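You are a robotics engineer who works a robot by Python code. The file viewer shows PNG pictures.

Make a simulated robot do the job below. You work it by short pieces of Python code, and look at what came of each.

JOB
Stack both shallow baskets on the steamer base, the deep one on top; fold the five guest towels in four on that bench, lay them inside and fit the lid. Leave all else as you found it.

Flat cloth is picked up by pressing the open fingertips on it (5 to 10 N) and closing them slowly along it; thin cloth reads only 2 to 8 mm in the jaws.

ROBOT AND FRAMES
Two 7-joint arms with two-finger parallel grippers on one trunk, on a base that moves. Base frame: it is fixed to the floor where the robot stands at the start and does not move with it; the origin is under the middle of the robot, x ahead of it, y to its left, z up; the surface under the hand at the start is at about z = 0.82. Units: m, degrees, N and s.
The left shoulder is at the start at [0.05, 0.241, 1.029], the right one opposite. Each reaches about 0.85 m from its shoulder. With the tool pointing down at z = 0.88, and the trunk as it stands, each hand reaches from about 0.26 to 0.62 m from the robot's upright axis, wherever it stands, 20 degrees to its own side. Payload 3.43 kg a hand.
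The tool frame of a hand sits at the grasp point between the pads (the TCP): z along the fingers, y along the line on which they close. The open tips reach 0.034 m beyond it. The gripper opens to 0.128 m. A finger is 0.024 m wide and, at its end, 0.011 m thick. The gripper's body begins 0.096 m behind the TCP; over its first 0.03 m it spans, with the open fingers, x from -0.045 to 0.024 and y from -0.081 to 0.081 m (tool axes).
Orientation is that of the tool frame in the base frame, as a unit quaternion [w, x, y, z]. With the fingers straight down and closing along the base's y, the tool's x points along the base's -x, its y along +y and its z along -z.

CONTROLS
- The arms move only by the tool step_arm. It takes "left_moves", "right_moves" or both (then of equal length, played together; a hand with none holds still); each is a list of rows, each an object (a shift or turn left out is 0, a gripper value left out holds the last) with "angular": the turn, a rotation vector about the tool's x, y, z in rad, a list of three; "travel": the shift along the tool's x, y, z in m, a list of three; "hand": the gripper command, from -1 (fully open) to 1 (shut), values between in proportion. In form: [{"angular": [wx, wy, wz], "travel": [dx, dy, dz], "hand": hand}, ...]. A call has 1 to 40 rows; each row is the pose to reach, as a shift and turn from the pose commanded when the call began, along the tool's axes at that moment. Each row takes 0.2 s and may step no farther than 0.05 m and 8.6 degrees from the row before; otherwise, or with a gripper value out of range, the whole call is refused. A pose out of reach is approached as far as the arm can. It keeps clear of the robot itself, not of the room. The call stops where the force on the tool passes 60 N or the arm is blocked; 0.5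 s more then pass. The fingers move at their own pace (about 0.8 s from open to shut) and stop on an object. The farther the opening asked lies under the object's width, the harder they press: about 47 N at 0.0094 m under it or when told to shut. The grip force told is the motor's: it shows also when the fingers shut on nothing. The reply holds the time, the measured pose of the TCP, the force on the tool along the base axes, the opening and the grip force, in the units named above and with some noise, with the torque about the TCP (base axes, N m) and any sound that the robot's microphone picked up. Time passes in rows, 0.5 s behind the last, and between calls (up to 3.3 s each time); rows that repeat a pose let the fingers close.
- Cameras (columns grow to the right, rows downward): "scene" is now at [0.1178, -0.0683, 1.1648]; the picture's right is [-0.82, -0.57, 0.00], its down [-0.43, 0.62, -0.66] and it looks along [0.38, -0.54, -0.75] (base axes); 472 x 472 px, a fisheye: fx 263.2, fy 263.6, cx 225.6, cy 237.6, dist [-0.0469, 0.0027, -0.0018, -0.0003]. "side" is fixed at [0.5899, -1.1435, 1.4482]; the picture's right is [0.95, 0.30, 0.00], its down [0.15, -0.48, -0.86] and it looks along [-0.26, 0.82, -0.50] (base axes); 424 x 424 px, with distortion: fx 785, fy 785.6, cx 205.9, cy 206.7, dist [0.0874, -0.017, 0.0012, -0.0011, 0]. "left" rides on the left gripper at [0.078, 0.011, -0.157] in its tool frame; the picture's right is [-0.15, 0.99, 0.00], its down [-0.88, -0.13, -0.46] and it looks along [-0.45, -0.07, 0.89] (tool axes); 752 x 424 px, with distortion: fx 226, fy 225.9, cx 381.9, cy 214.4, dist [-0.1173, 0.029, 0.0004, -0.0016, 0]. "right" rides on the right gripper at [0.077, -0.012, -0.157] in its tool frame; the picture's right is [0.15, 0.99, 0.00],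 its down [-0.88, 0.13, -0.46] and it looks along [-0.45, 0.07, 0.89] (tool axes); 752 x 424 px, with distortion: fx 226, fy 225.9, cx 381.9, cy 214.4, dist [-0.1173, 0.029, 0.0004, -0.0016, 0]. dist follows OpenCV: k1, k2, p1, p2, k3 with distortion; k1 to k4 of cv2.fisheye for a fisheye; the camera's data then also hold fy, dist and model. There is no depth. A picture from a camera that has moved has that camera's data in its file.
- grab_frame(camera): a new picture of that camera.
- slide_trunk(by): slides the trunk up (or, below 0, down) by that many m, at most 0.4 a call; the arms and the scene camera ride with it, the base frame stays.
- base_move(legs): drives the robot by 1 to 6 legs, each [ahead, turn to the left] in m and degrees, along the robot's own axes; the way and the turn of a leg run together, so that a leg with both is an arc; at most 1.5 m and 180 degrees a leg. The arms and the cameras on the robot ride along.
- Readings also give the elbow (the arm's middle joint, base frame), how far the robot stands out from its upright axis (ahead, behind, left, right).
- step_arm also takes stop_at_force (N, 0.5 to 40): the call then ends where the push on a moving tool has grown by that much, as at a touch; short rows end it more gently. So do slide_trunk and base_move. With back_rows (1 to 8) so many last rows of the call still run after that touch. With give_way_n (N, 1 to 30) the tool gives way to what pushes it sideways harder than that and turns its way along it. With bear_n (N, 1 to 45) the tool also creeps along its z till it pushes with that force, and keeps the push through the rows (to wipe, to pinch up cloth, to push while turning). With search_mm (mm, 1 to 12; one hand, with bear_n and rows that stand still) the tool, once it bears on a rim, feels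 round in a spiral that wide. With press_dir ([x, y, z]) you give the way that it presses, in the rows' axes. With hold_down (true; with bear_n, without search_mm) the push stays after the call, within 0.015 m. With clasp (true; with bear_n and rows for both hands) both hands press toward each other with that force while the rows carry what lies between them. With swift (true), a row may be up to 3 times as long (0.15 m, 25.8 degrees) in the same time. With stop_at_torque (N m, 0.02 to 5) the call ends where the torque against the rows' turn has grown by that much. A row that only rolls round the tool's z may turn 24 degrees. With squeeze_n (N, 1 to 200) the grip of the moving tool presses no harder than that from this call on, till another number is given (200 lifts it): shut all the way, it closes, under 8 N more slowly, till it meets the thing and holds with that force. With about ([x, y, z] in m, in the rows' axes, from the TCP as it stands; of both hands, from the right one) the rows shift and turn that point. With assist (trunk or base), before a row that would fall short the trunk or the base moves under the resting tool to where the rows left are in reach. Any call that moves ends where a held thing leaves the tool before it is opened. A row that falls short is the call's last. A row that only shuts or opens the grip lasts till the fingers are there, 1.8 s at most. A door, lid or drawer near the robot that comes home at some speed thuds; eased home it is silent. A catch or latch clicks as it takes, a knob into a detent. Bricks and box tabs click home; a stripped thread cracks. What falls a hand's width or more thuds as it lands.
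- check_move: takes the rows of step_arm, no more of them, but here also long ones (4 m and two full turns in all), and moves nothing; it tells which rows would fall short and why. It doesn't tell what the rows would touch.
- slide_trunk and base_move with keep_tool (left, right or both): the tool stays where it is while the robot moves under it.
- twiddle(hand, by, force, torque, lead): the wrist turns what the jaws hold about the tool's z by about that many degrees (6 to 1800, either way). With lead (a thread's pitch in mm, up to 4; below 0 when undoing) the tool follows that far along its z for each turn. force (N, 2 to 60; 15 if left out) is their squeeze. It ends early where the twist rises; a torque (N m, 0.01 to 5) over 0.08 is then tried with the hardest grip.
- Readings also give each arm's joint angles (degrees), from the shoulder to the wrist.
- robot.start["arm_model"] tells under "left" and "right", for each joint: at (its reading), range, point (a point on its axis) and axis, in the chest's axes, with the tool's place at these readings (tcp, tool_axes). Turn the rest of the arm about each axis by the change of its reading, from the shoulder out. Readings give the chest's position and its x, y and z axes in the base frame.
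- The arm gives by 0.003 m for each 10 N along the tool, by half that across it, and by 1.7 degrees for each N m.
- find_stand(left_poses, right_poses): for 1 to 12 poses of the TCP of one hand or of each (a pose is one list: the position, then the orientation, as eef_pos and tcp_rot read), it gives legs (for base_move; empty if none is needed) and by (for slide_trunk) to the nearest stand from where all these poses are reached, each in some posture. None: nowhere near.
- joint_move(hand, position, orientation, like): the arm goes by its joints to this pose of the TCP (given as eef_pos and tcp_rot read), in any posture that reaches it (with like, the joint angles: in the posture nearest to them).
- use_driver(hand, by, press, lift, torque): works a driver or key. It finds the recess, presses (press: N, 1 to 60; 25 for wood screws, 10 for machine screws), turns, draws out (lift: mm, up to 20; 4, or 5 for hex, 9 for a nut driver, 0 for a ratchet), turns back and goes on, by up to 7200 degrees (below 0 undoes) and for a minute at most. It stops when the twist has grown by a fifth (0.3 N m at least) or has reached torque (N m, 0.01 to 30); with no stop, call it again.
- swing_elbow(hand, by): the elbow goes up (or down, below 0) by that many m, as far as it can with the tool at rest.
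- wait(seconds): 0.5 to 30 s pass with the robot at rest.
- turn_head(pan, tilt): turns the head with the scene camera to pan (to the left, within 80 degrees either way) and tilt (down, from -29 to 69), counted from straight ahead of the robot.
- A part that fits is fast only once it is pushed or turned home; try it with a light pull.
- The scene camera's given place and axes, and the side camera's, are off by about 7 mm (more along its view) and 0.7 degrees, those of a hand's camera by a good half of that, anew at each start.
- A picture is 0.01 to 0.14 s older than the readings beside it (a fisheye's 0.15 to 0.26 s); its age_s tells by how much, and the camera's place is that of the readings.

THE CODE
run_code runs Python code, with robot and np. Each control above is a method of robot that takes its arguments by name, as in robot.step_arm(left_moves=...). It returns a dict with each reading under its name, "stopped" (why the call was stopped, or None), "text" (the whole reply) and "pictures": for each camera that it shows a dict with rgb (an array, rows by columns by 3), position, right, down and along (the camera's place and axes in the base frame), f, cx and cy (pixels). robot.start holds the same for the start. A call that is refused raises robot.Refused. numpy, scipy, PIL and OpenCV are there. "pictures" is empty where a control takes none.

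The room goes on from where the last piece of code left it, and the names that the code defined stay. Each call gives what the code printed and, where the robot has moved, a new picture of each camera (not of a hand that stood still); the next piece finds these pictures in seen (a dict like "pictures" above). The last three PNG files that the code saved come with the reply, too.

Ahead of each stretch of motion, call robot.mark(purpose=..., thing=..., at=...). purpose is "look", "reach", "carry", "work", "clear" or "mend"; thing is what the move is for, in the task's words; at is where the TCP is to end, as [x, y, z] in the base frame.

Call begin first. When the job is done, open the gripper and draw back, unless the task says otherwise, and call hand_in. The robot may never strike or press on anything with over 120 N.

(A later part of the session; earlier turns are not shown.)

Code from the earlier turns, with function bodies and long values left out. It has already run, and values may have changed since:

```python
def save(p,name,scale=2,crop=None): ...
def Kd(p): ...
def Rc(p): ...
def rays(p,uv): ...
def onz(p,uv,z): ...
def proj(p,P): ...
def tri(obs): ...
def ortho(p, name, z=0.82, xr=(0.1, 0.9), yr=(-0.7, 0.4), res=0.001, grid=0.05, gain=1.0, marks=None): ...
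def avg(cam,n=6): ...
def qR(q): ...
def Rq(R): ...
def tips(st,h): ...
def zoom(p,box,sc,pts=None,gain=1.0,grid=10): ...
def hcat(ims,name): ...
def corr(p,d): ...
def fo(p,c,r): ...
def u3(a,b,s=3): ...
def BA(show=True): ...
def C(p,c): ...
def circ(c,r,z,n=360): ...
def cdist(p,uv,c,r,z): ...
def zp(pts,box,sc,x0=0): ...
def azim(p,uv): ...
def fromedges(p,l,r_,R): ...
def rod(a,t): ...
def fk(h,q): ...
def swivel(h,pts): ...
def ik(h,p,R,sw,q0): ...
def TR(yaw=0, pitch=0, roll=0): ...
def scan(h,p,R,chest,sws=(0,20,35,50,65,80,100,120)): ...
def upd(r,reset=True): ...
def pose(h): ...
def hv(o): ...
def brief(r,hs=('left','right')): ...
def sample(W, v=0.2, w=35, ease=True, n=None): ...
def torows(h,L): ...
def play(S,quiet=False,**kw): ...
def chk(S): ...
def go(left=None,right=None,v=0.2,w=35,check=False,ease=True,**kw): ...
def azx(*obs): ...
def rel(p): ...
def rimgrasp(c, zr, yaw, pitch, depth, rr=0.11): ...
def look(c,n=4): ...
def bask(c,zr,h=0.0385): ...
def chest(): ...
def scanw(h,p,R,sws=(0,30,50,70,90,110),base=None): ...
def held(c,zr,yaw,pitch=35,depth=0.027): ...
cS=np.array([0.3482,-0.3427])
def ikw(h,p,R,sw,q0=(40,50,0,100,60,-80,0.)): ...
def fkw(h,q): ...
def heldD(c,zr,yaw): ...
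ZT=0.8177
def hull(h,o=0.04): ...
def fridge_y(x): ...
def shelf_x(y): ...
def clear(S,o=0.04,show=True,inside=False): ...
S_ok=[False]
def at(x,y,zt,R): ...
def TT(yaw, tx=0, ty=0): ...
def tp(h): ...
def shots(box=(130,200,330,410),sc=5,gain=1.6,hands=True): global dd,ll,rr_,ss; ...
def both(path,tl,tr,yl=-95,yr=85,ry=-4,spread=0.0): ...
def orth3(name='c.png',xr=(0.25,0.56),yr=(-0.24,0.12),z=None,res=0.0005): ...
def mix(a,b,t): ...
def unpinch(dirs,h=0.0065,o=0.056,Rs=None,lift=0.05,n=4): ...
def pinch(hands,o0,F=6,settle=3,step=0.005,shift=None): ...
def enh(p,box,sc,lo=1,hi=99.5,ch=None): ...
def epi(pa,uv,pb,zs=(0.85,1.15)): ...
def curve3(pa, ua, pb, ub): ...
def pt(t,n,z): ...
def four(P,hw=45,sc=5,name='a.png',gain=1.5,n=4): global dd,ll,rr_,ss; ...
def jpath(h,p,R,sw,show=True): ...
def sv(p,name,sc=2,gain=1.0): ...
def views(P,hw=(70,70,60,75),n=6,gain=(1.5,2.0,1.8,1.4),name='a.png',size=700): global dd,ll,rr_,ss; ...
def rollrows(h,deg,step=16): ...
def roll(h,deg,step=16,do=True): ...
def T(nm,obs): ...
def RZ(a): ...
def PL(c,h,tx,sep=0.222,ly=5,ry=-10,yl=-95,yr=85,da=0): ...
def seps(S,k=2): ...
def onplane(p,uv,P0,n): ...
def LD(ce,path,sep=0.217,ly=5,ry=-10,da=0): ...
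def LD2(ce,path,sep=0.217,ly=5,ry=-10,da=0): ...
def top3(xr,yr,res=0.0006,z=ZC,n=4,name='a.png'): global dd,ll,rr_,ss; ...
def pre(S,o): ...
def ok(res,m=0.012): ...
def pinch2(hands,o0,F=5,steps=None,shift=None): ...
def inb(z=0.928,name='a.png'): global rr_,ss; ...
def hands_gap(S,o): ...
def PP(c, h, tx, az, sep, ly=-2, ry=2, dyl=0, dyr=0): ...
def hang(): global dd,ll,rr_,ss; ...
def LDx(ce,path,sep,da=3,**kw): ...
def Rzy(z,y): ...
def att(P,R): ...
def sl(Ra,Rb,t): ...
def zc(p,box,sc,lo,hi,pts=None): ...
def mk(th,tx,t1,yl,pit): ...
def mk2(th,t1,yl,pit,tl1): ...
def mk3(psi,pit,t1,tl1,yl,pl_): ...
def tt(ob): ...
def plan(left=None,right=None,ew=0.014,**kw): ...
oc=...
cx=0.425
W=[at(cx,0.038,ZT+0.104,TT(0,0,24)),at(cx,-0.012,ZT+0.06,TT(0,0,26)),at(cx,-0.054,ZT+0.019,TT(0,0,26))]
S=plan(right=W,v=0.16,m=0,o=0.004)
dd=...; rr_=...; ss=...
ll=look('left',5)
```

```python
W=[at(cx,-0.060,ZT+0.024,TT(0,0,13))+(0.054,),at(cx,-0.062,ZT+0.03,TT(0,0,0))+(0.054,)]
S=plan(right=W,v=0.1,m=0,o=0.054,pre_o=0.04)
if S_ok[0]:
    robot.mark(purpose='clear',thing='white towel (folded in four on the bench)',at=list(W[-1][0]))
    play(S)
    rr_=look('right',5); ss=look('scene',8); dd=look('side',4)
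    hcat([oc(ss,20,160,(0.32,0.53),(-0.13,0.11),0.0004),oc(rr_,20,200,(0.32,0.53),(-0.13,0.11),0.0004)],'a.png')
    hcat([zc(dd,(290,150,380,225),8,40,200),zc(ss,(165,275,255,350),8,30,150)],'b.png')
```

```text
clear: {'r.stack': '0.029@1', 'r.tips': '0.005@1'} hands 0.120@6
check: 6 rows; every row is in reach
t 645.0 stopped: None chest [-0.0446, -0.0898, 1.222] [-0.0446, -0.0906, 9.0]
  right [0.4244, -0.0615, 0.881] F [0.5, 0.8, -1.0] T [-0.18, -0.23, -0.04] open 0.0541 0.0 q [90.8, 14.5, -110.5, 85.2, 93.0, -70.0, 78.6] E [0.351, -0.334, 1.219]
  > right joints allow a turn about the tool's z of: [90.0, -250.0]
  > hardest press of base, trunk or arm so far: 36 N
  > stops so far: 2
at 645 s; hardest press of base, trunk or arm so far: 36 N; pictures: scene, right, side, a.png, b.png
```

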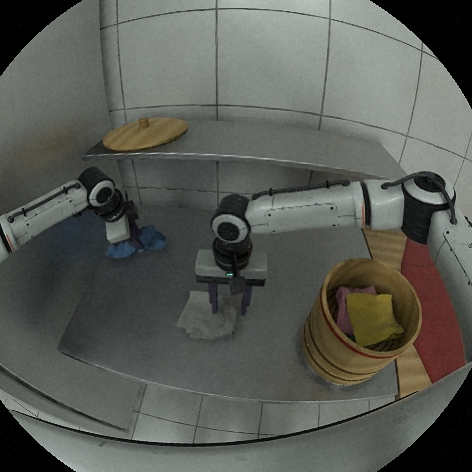

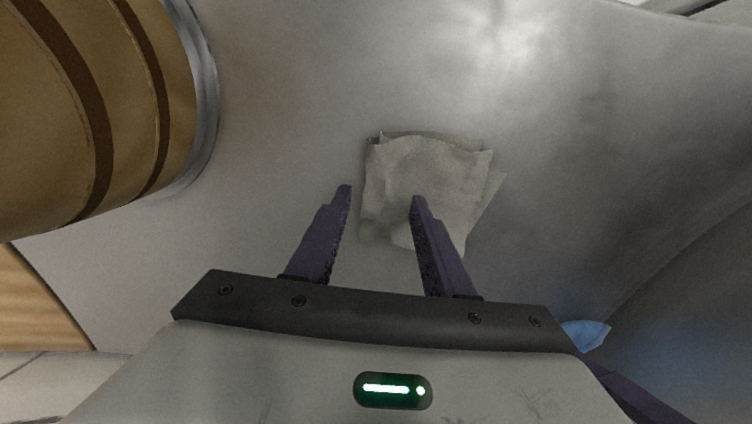

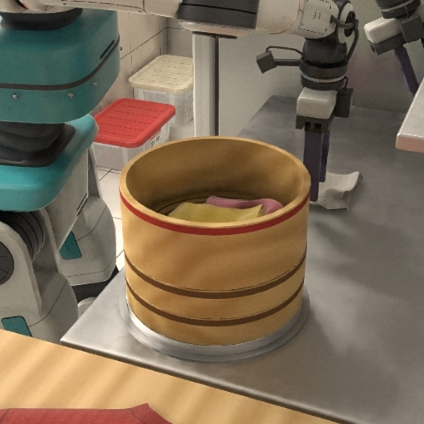

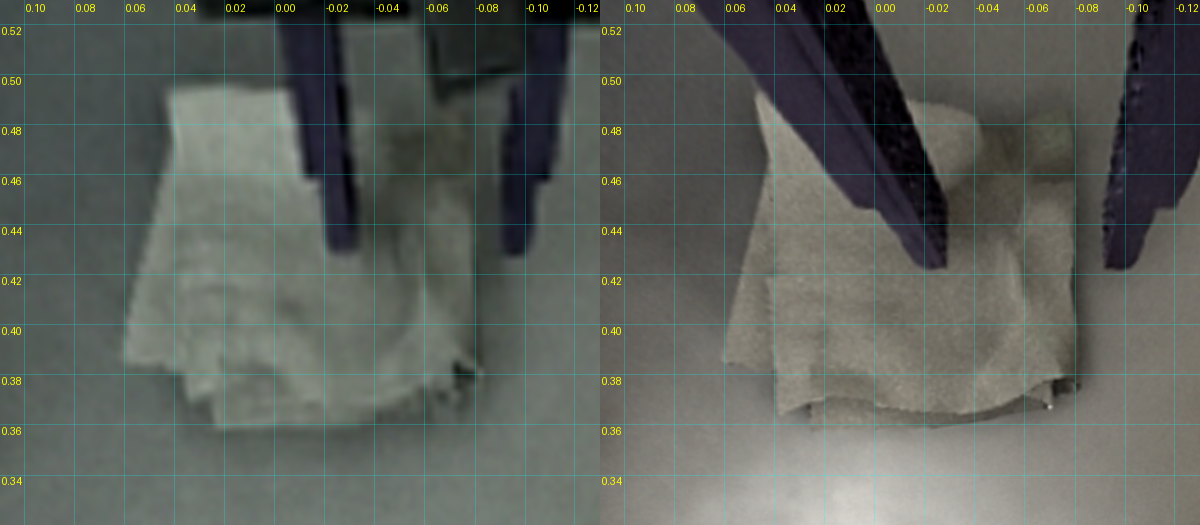

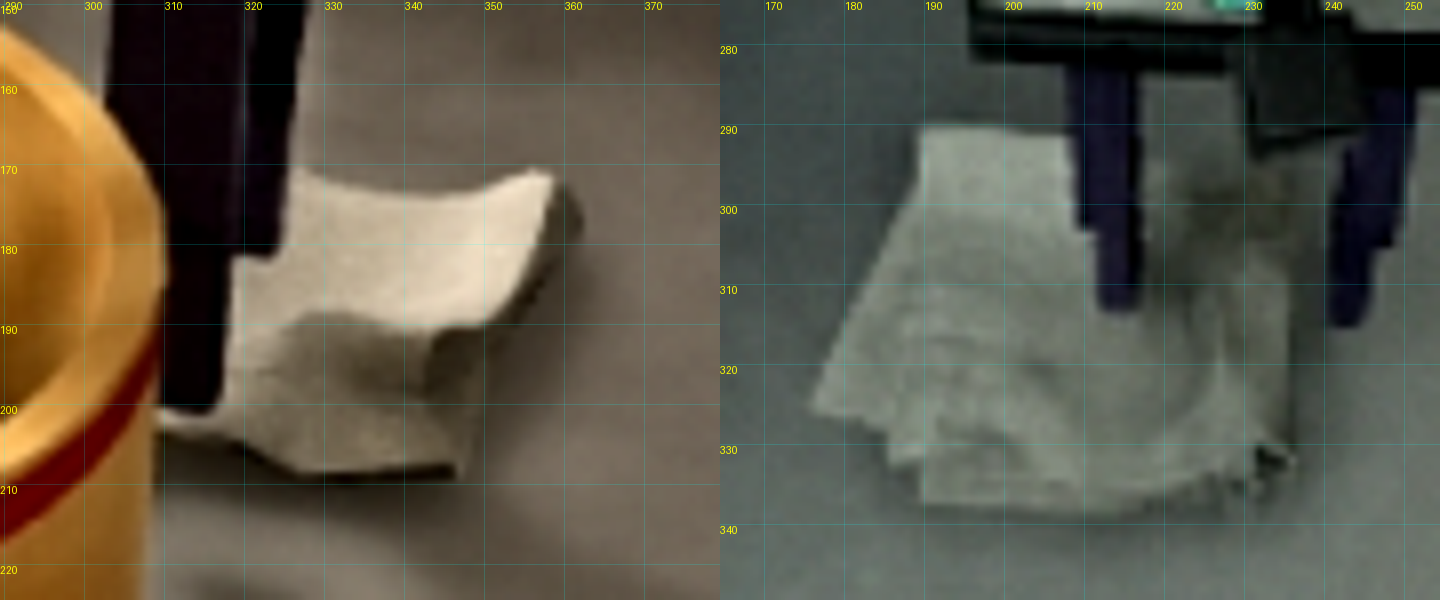

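```python
ll=look('left',4)
T('far corner',[(ss,(189.3,290.3)),(dd,(357,171))])
T('far corner low',[(ss,(189.3,291)),(dd,(361.5,178))])
T('spine far',[(rr_,(361,238)),(dd,(346.5,209))])
hcat([ortho(ss,None,z=0.945,xr=(cS[0]-0.125,cS[0]+0.125),yr=(cS[1]-0.125,cS[1]+0.125),res=0.00035,grid=0.02,gain=2.0),zc(dd,(120,150,310,240),5,20,230)],'a.png')
```

```text
far corner [0.4829 0.0405 0.8346] [0.001 0.001] | ll [266.6 275.9] rr [462.9 257.2] ss [189.4 290.7] dd [357.6 170.6]
far corner low [0.4909 0.0433 0.8208] [0.0007 0.0007] | ll [272.6 266.4] rr [459.4 255.8] ss [189.4 291.3] dd [361.9 177.7]
spine far [ 0.4817 -0.0747  0.8247] [0.0011 0.0011] | ll [270.1 324.3] rr [361.2 239. ] ss [234.9 296.1] dd [345.9 209.3]
at 645 s; hardest press of base, trunk or arm so far: 36 N; pictures: a.png
```

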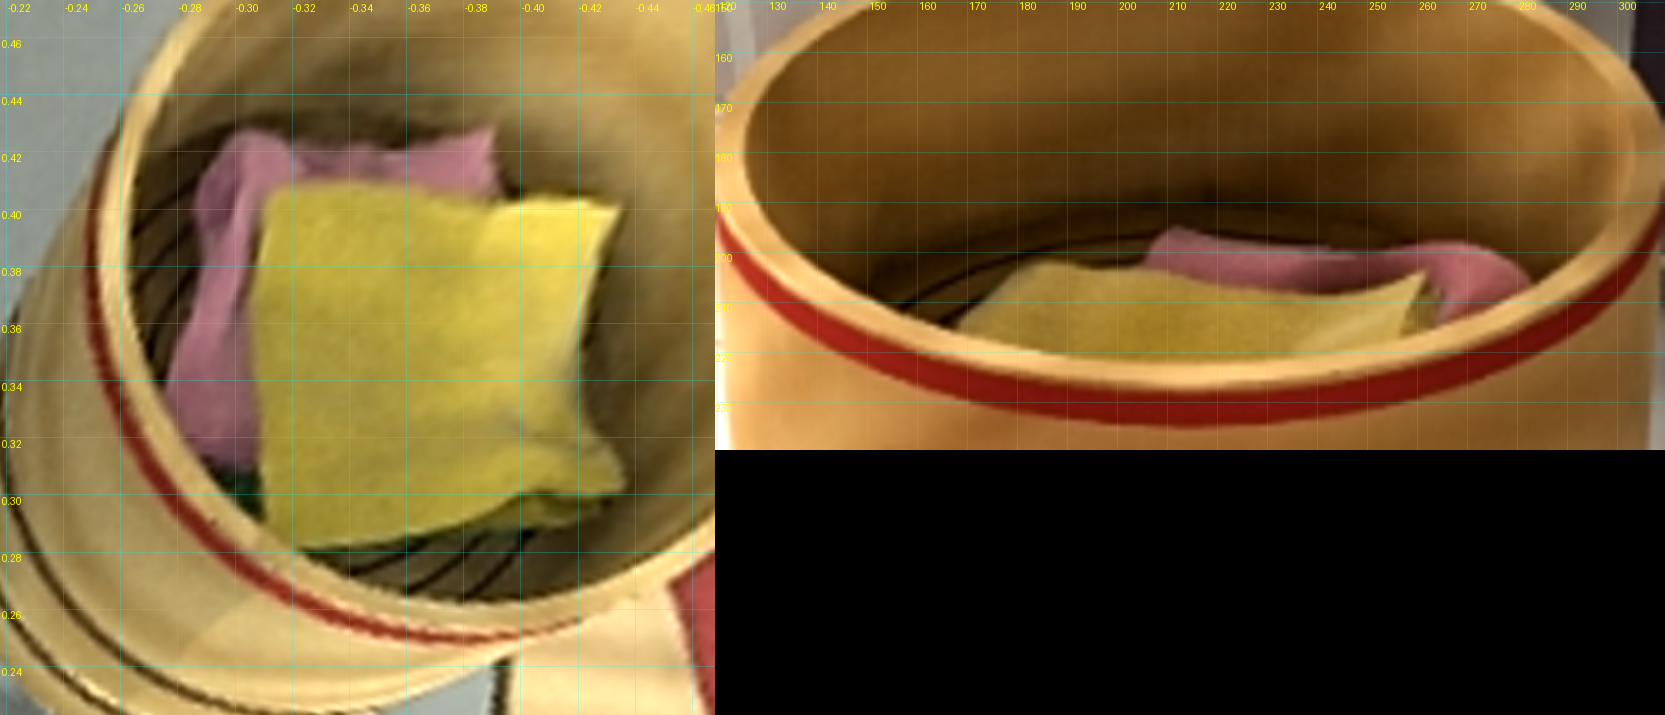

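```python
cx=0.4255
R0=TR(0,0)
S=plan(right=[at(cx,-0.0595,0.8245,R0)+(0.054,)],v=0.1,m=0,o=0.054)
if S_ok[0]:
    robot.mark(purpose='reach',thing='white towel (folded in four)',at=[cx,-0.0595,0.8585])
    play(S)
    r=pinch2(['right'],0.054,F=5)
    rr_=look('right',5); ss=look('scene',8); dd=look('side',4)
    hcat([oc(ss,20,160,(0.32,0.53),(-0.13,0.11),0.0004),oc(rr_,20,200,(0.32,0.53),(-0.13,0.11),0.0004)],'a.png')
```

```text
clear: {'r.tips': '0.007@3'} hands 0.117@3
check: 3 rows; every row is in reach
t 646.0 stopped: None chest [-0.0447, -0.0898, 1.2221] [-0.0446, -0.0906, 9.0]
  right [0.4251, -0.0587, 0.8572] F [0.4, 0.0, 1.1] T [-0.07, -0.28, 0.25] open 0.0541 0.2 q [88.0, 13.3, -111.3, 82.9, 91.1, -68.2, 78.3] E [0.351, -0.328, 1.204]
  > right joints allow a turn about the tool's z of: [90.0, -250.0]
  > hardest press of base, trunk or arm so far: 36 N
  > stops so far: 2
t 648.1 stopped: None chest [-0.0449, -0.0896, 1.222] [-0.0446, -0.0906, 9.0]
  right [0.4234, -0.0578, 0.8569] F [1.1, 0.4, 6.0] T [-0.12, -0.41, 0.26] open 0.0039 28.8 q [87.9, 13.3, -111.2, 83.3, 90.6, -68.3, 78.8] E [0.351, -0.328, 1.204]
  > right joints allow a turn about the tool's z of: [90.0, -250.0]
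  > hardest press of base, trunk or arm so far: 36 N
  > stops so far: 2
pinch took 2.1
at 648 s; hardest press of base, trunk or arm so far: 36 N; pictures: scene, right, side, a.png
```

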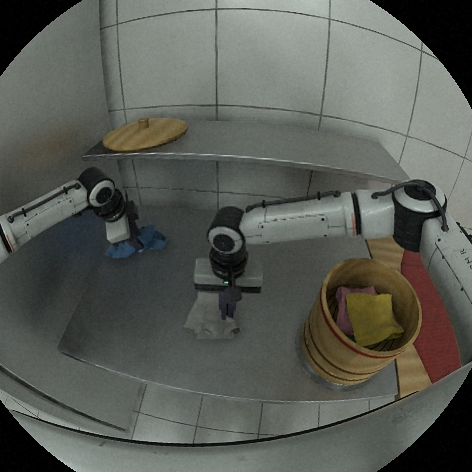

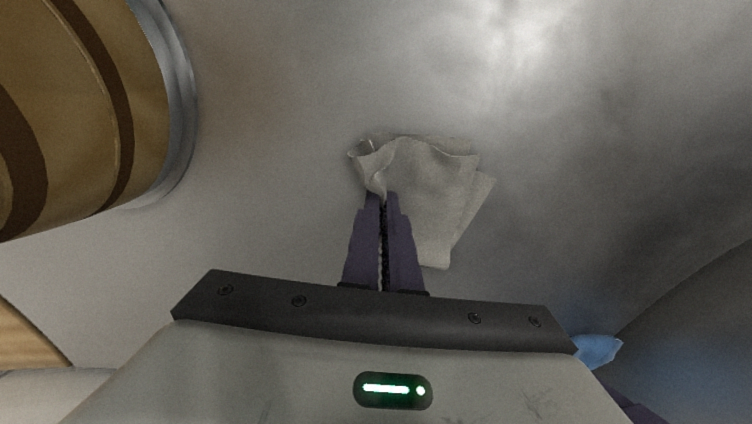

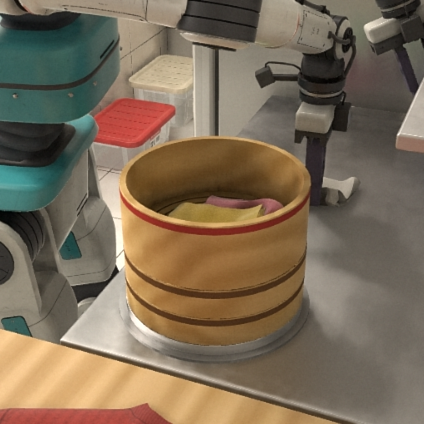

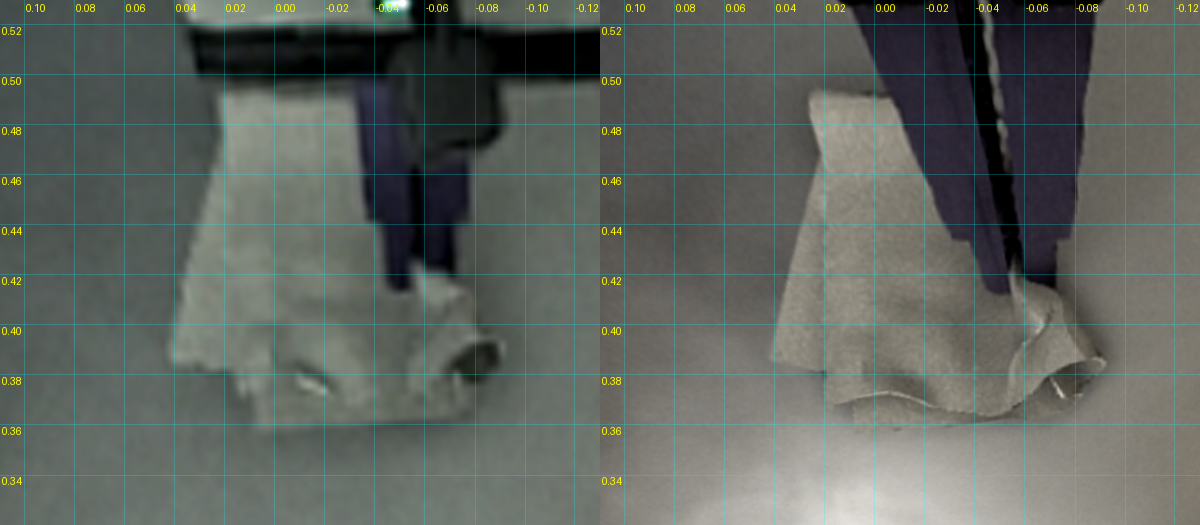

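```python
def layin(dirv,yaw,top,end=0.032,lean=(0,2,6,9,10),c=None):
    d=np.array(dirv,float); c=np.array(cS[:2]) if c is None else np.array(c)
    offs=[-0.054,-0.058,-0.040,-0.004,end]; zs=np.array([1.072,1.042,1.016,0.988,0.966])+(top-0.95)
    return [at(*(c+d*o),z,TT(yaw,-d[0]*l,-d[1]*l)) for o,z,l in zip(offs,zs,lean)]
Wc88=[at(0.4245,-0.045,0.87,TR(0)),at(0.425,-0.035,0.95,TR(5)),at(0.425,-0.085,1.075,TR(35)),at(0.415,-0.18,1.128,TR(62)),at(0.40,-0.28,1.128,TR(82)),at(cS[0]+0.045,cS[1],1.116,TR(88))]
S=plan(right=Wc88+layin((-1,0),88,0.955),v=0.2,m=0.005,o=0.004,inside=True)
Wc178=[at(0.4245,-0.045,0.87,TR(0)),at(0.425,-0.035,0.95,TR(5)),at(0.42,-0.085,1.075,TR(55)),at(0.40,-0.18,1.128,TR(105)),at(0.37,-0.29,1.128,TR(150)),at(cS[0],cS[1]-0.04,1.116,TR(178))]
S=plan(right=Wc178+layin((0,1),178,0.955),v=0.2,m=0.005,o=0.004,inside=True)
```

```text
clear: {'r.stack': '0.046@22', 'r.tips': '0.026@1'} hands 0.093@3
check: 22 rows; every row is in reach
clear: {'r.stack': '0.046@34', 'r.tips': '0.026@1'} hands 0.093@3
check: 34 rows; every row is in reach
at 648 s; hardest press of base, trunk or arm so far: 36 N; pictures: scene, side
```

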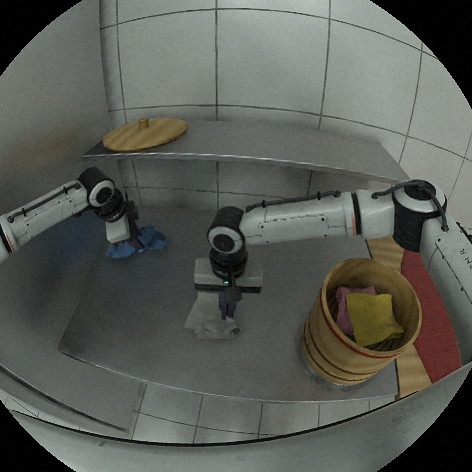

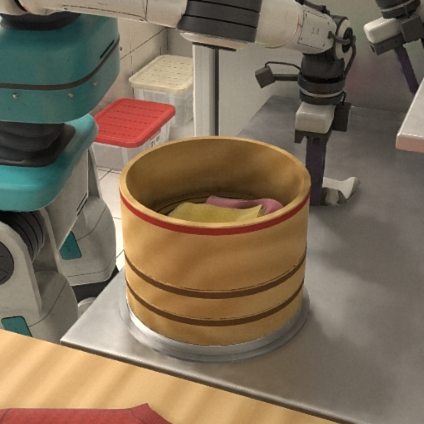

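```python
S=plan(right=Wc88,v=0.2,m=0.005,o=0.004,inside=True)
if S_ok[0]:
    robot.mark(purpose='carry',thing='white towel (folded) to the deep basket',at=list(Wc88[-1][0]))
    play(S)
    views(np.array([cS[0]+0.045,cS[1],1.06]),hw=(110,110,80,100))
```

```text
clear: {'r.tips': '0.026@1'} hands 0.093@3
check: 17 rows; every row is in reach
t 652.0 stopped: None chest [-0.0445, -0.0896, 1.2232] [-0.0446, -0.0906, 9.0]
  right [0.3937, -0.3434, 1.1499] F [-0.1, 0.7, -1.6] T [-0.04, -0.27, 0.0] open 0.0037 28.0 q [110.9, 64.1, -84.7, 108.4, 107.1, -109.6, -31.6] E [0.222, -0.567, 1.28]
  > right joints allow a turn about the tool's z of: [200.0, -140.0]
  > hardest press of base, trunk or arm so far: 36 N
  > stops so far: 2
at 653 s; hardest press of base, trunk or arm so far: 36 N; pictures: scene, right, side, a.png
```

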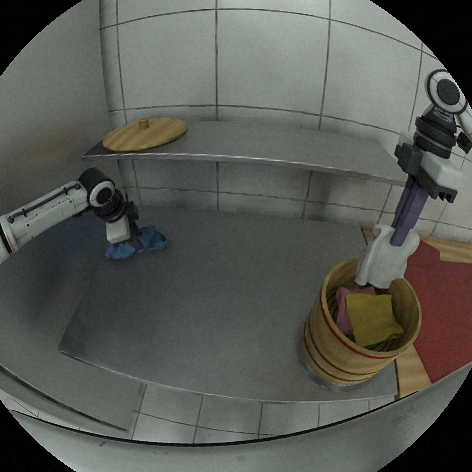

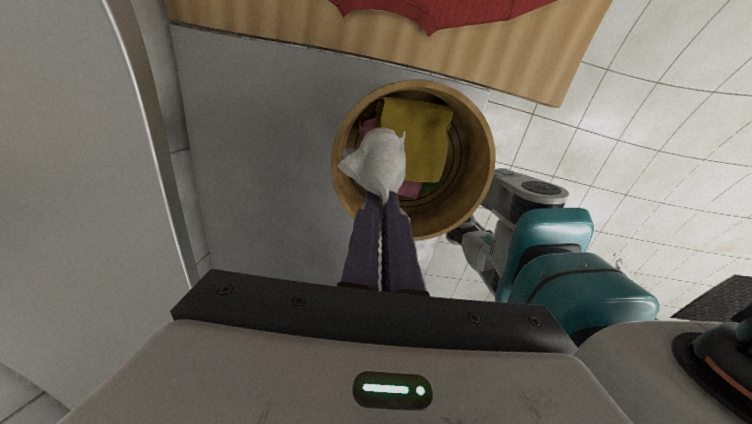

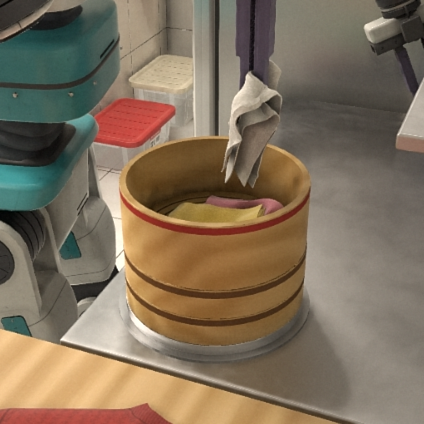

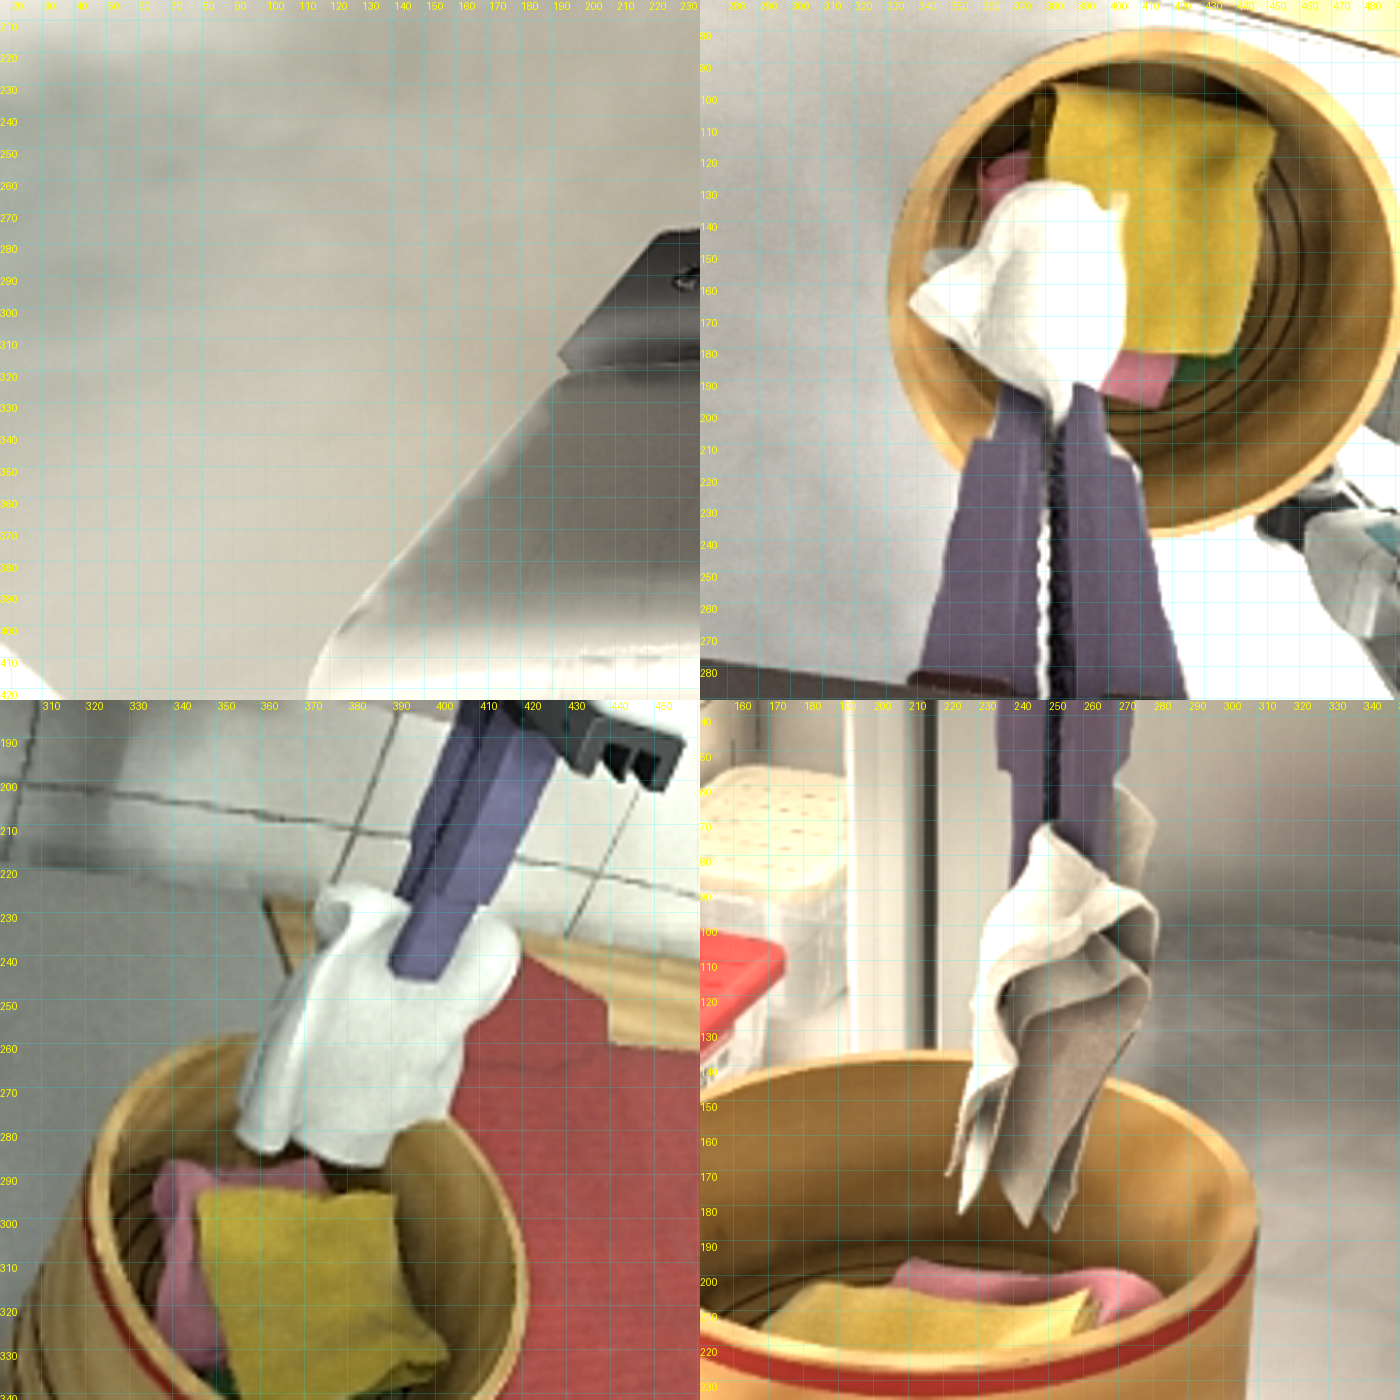

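```python
W=layin((-1,0),88,0.953,end=0.033)
S=plan(right=W,v=0.13,m=0.005,o=0.004,inside=True)
if S_ok[0]:
    robot.mark(purpose='carry',thing='white towel (folded) into the deep basket',at=list(W[-1][0]))
    play(S)
    inb(0.955)
```

```text
clear: {'r.stack': '0.044@9'} hands 0.444@3
check: 9 rows; every row is in reach
t 655.1 stopped: None chest [-0.0446, -0.0898, 1.2232] [-0.0446, -0.0906, 9.0]
  right [0.309, -0.343, 1.0021] F [1.6, -0.5, -0.6] T [0.42, -0.07, 0.02] open 0.0037 27.9 q [96.3, 83.2, -93.5, 143.4, 83.6, -87.7, -19.1] E [0.142, -0.614, 1.228]
  > right joints allow a turn about the tool's z of: [190.0, -150.0]
  > hardest press of base, trunk or arm so far: 36 N
  > stops so far: 2
at 655 s; hardest press of base, trunk or arm so far: 36 N; pictures: scene, right, side, a.png
```

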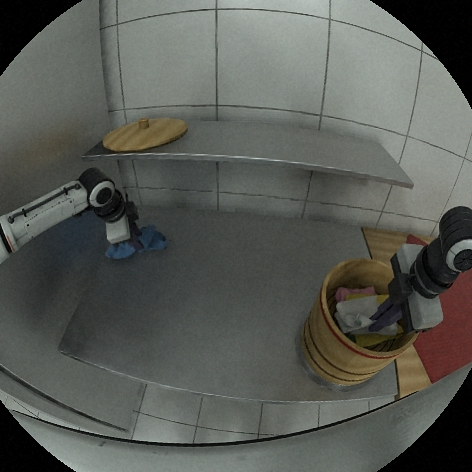

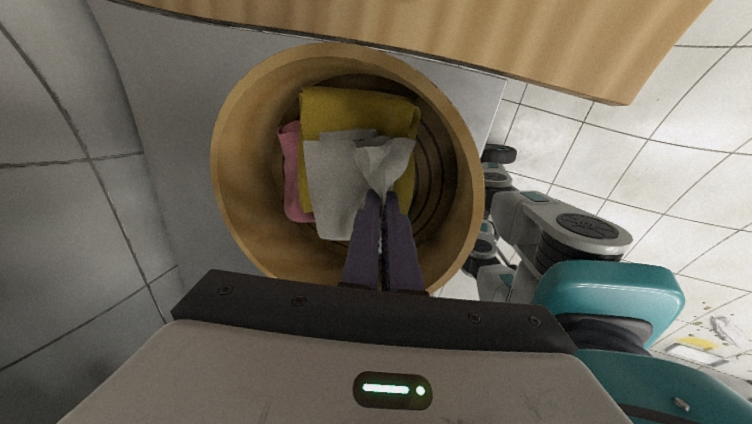

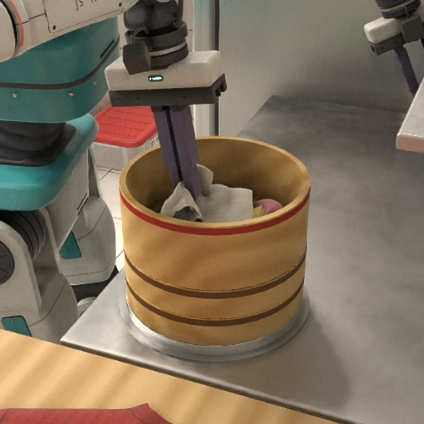

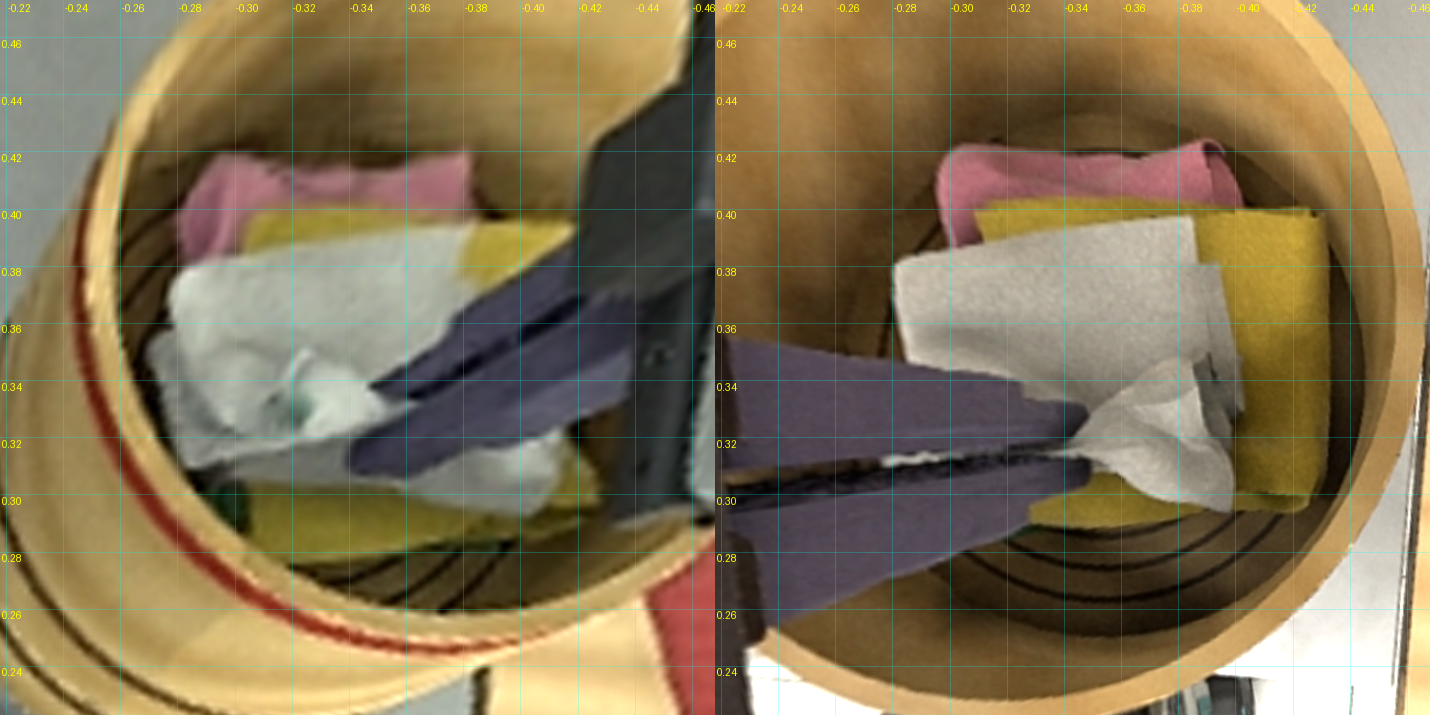

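```python
x0=cS[0]-0.033
W=[at(x0-0.008,cS[1],0.974,TT(88,4,0))+(0.046,),at(x0-0.009,cS[1],1.005,TT(88,0,0))+(0.046,),at(x0+0.012,cS[1]+0.02,1.06,TT(85,0,0))+(0.046,)]
S=plan(right=W,v=0.12,m=0.005,o=0.046,inside=True,pre_o=0.04)
if S_ok[0]:
    robot.mark(purpose='clear',thing='white towel (in the deep basket)',at=list(W[-1][0]))
    play(S)
    inb(0.958)
```

```text
clear: {'r.stack': '0.021@2'} hands 0.434@7
check: 7 rows; every row is in reach
t 657.6 stopped: None chest [-0.0445, -0.0898, 1.2231] [-0.0446, -0.0906, 9.0]
  right [0.3274, -0.3225, 1.0938] F [0.9, 1.2, -0.6] T [-0.17, -0.31, 0.15] open 0.0458 0.0 q [107.6, 70.3, -86.6, 127.4, 107.2, -102.1, -17.3] E [0.199, -0.585, 1.262]
  > right joints allow a turn about the tool's z of: [190.0, -150.0]
  > hardest press of base, trunk or arm so far: 36 N
  > stops so far: 2
at 658 s; hardest press of base, trunk or arm so far: 36 N; pictures: scene, right, side, a.png
```

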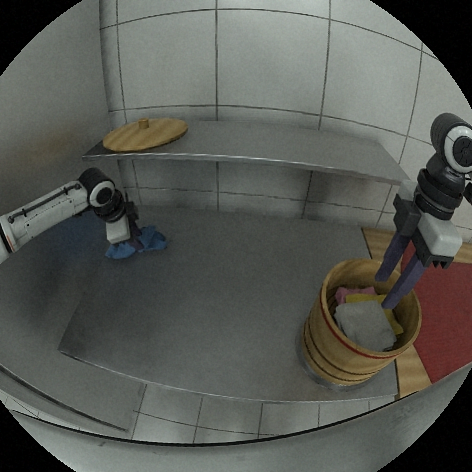

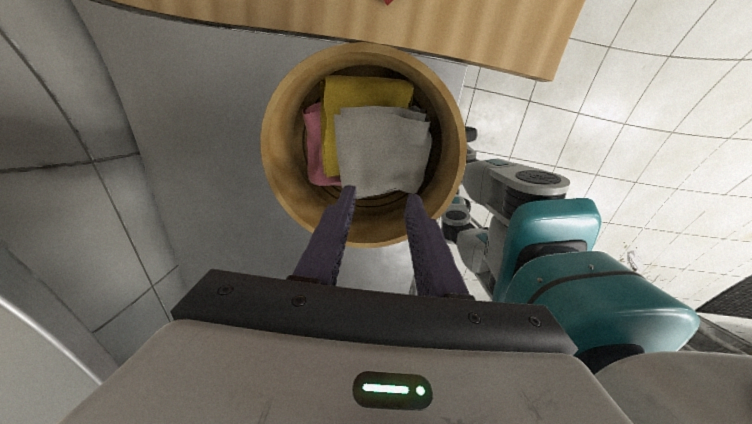

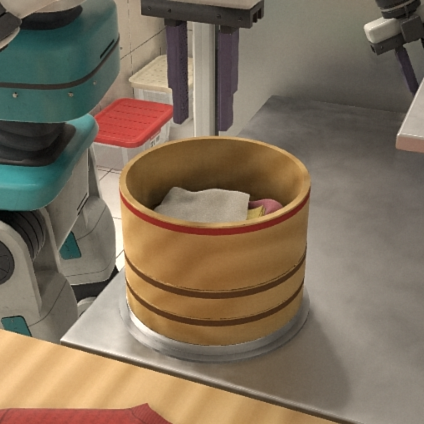

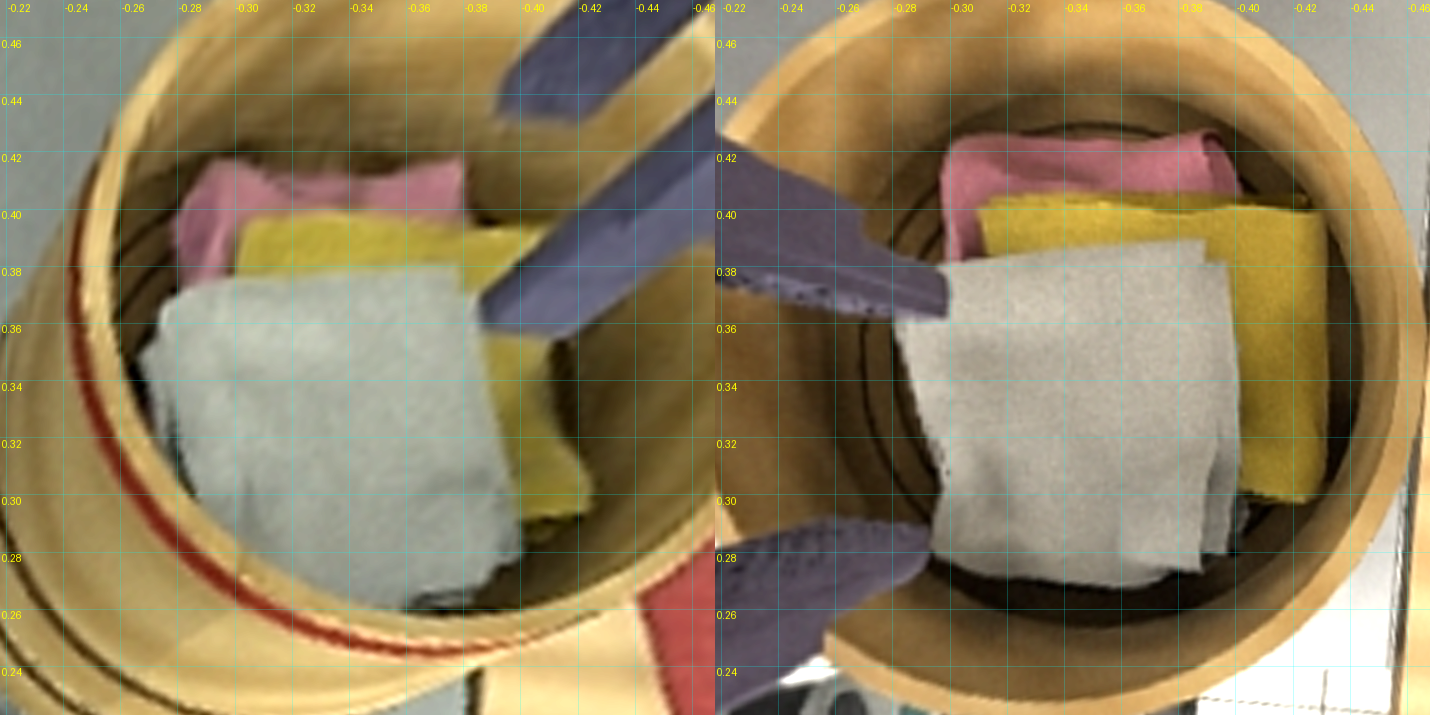

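```python
ll=look('left',8); dd=look('side',6)
hcat([zc(rr_,(290,60,450,220),5,20,190),zc(ss,(320,270,420,370),8,20,170)],'a.png')
hcat([zc(ss,(95,210,180,270),11,10,140),zc(dd,(130,160,300,240),5,20,230)],'b.png')
zc(ll,(200,20,620,300),4,10,190).save('c.png')
```

```text
at 658 s; hardest press of base, trunk or arm so far: 36 N; pictures: a.png, b.png, c.png
```

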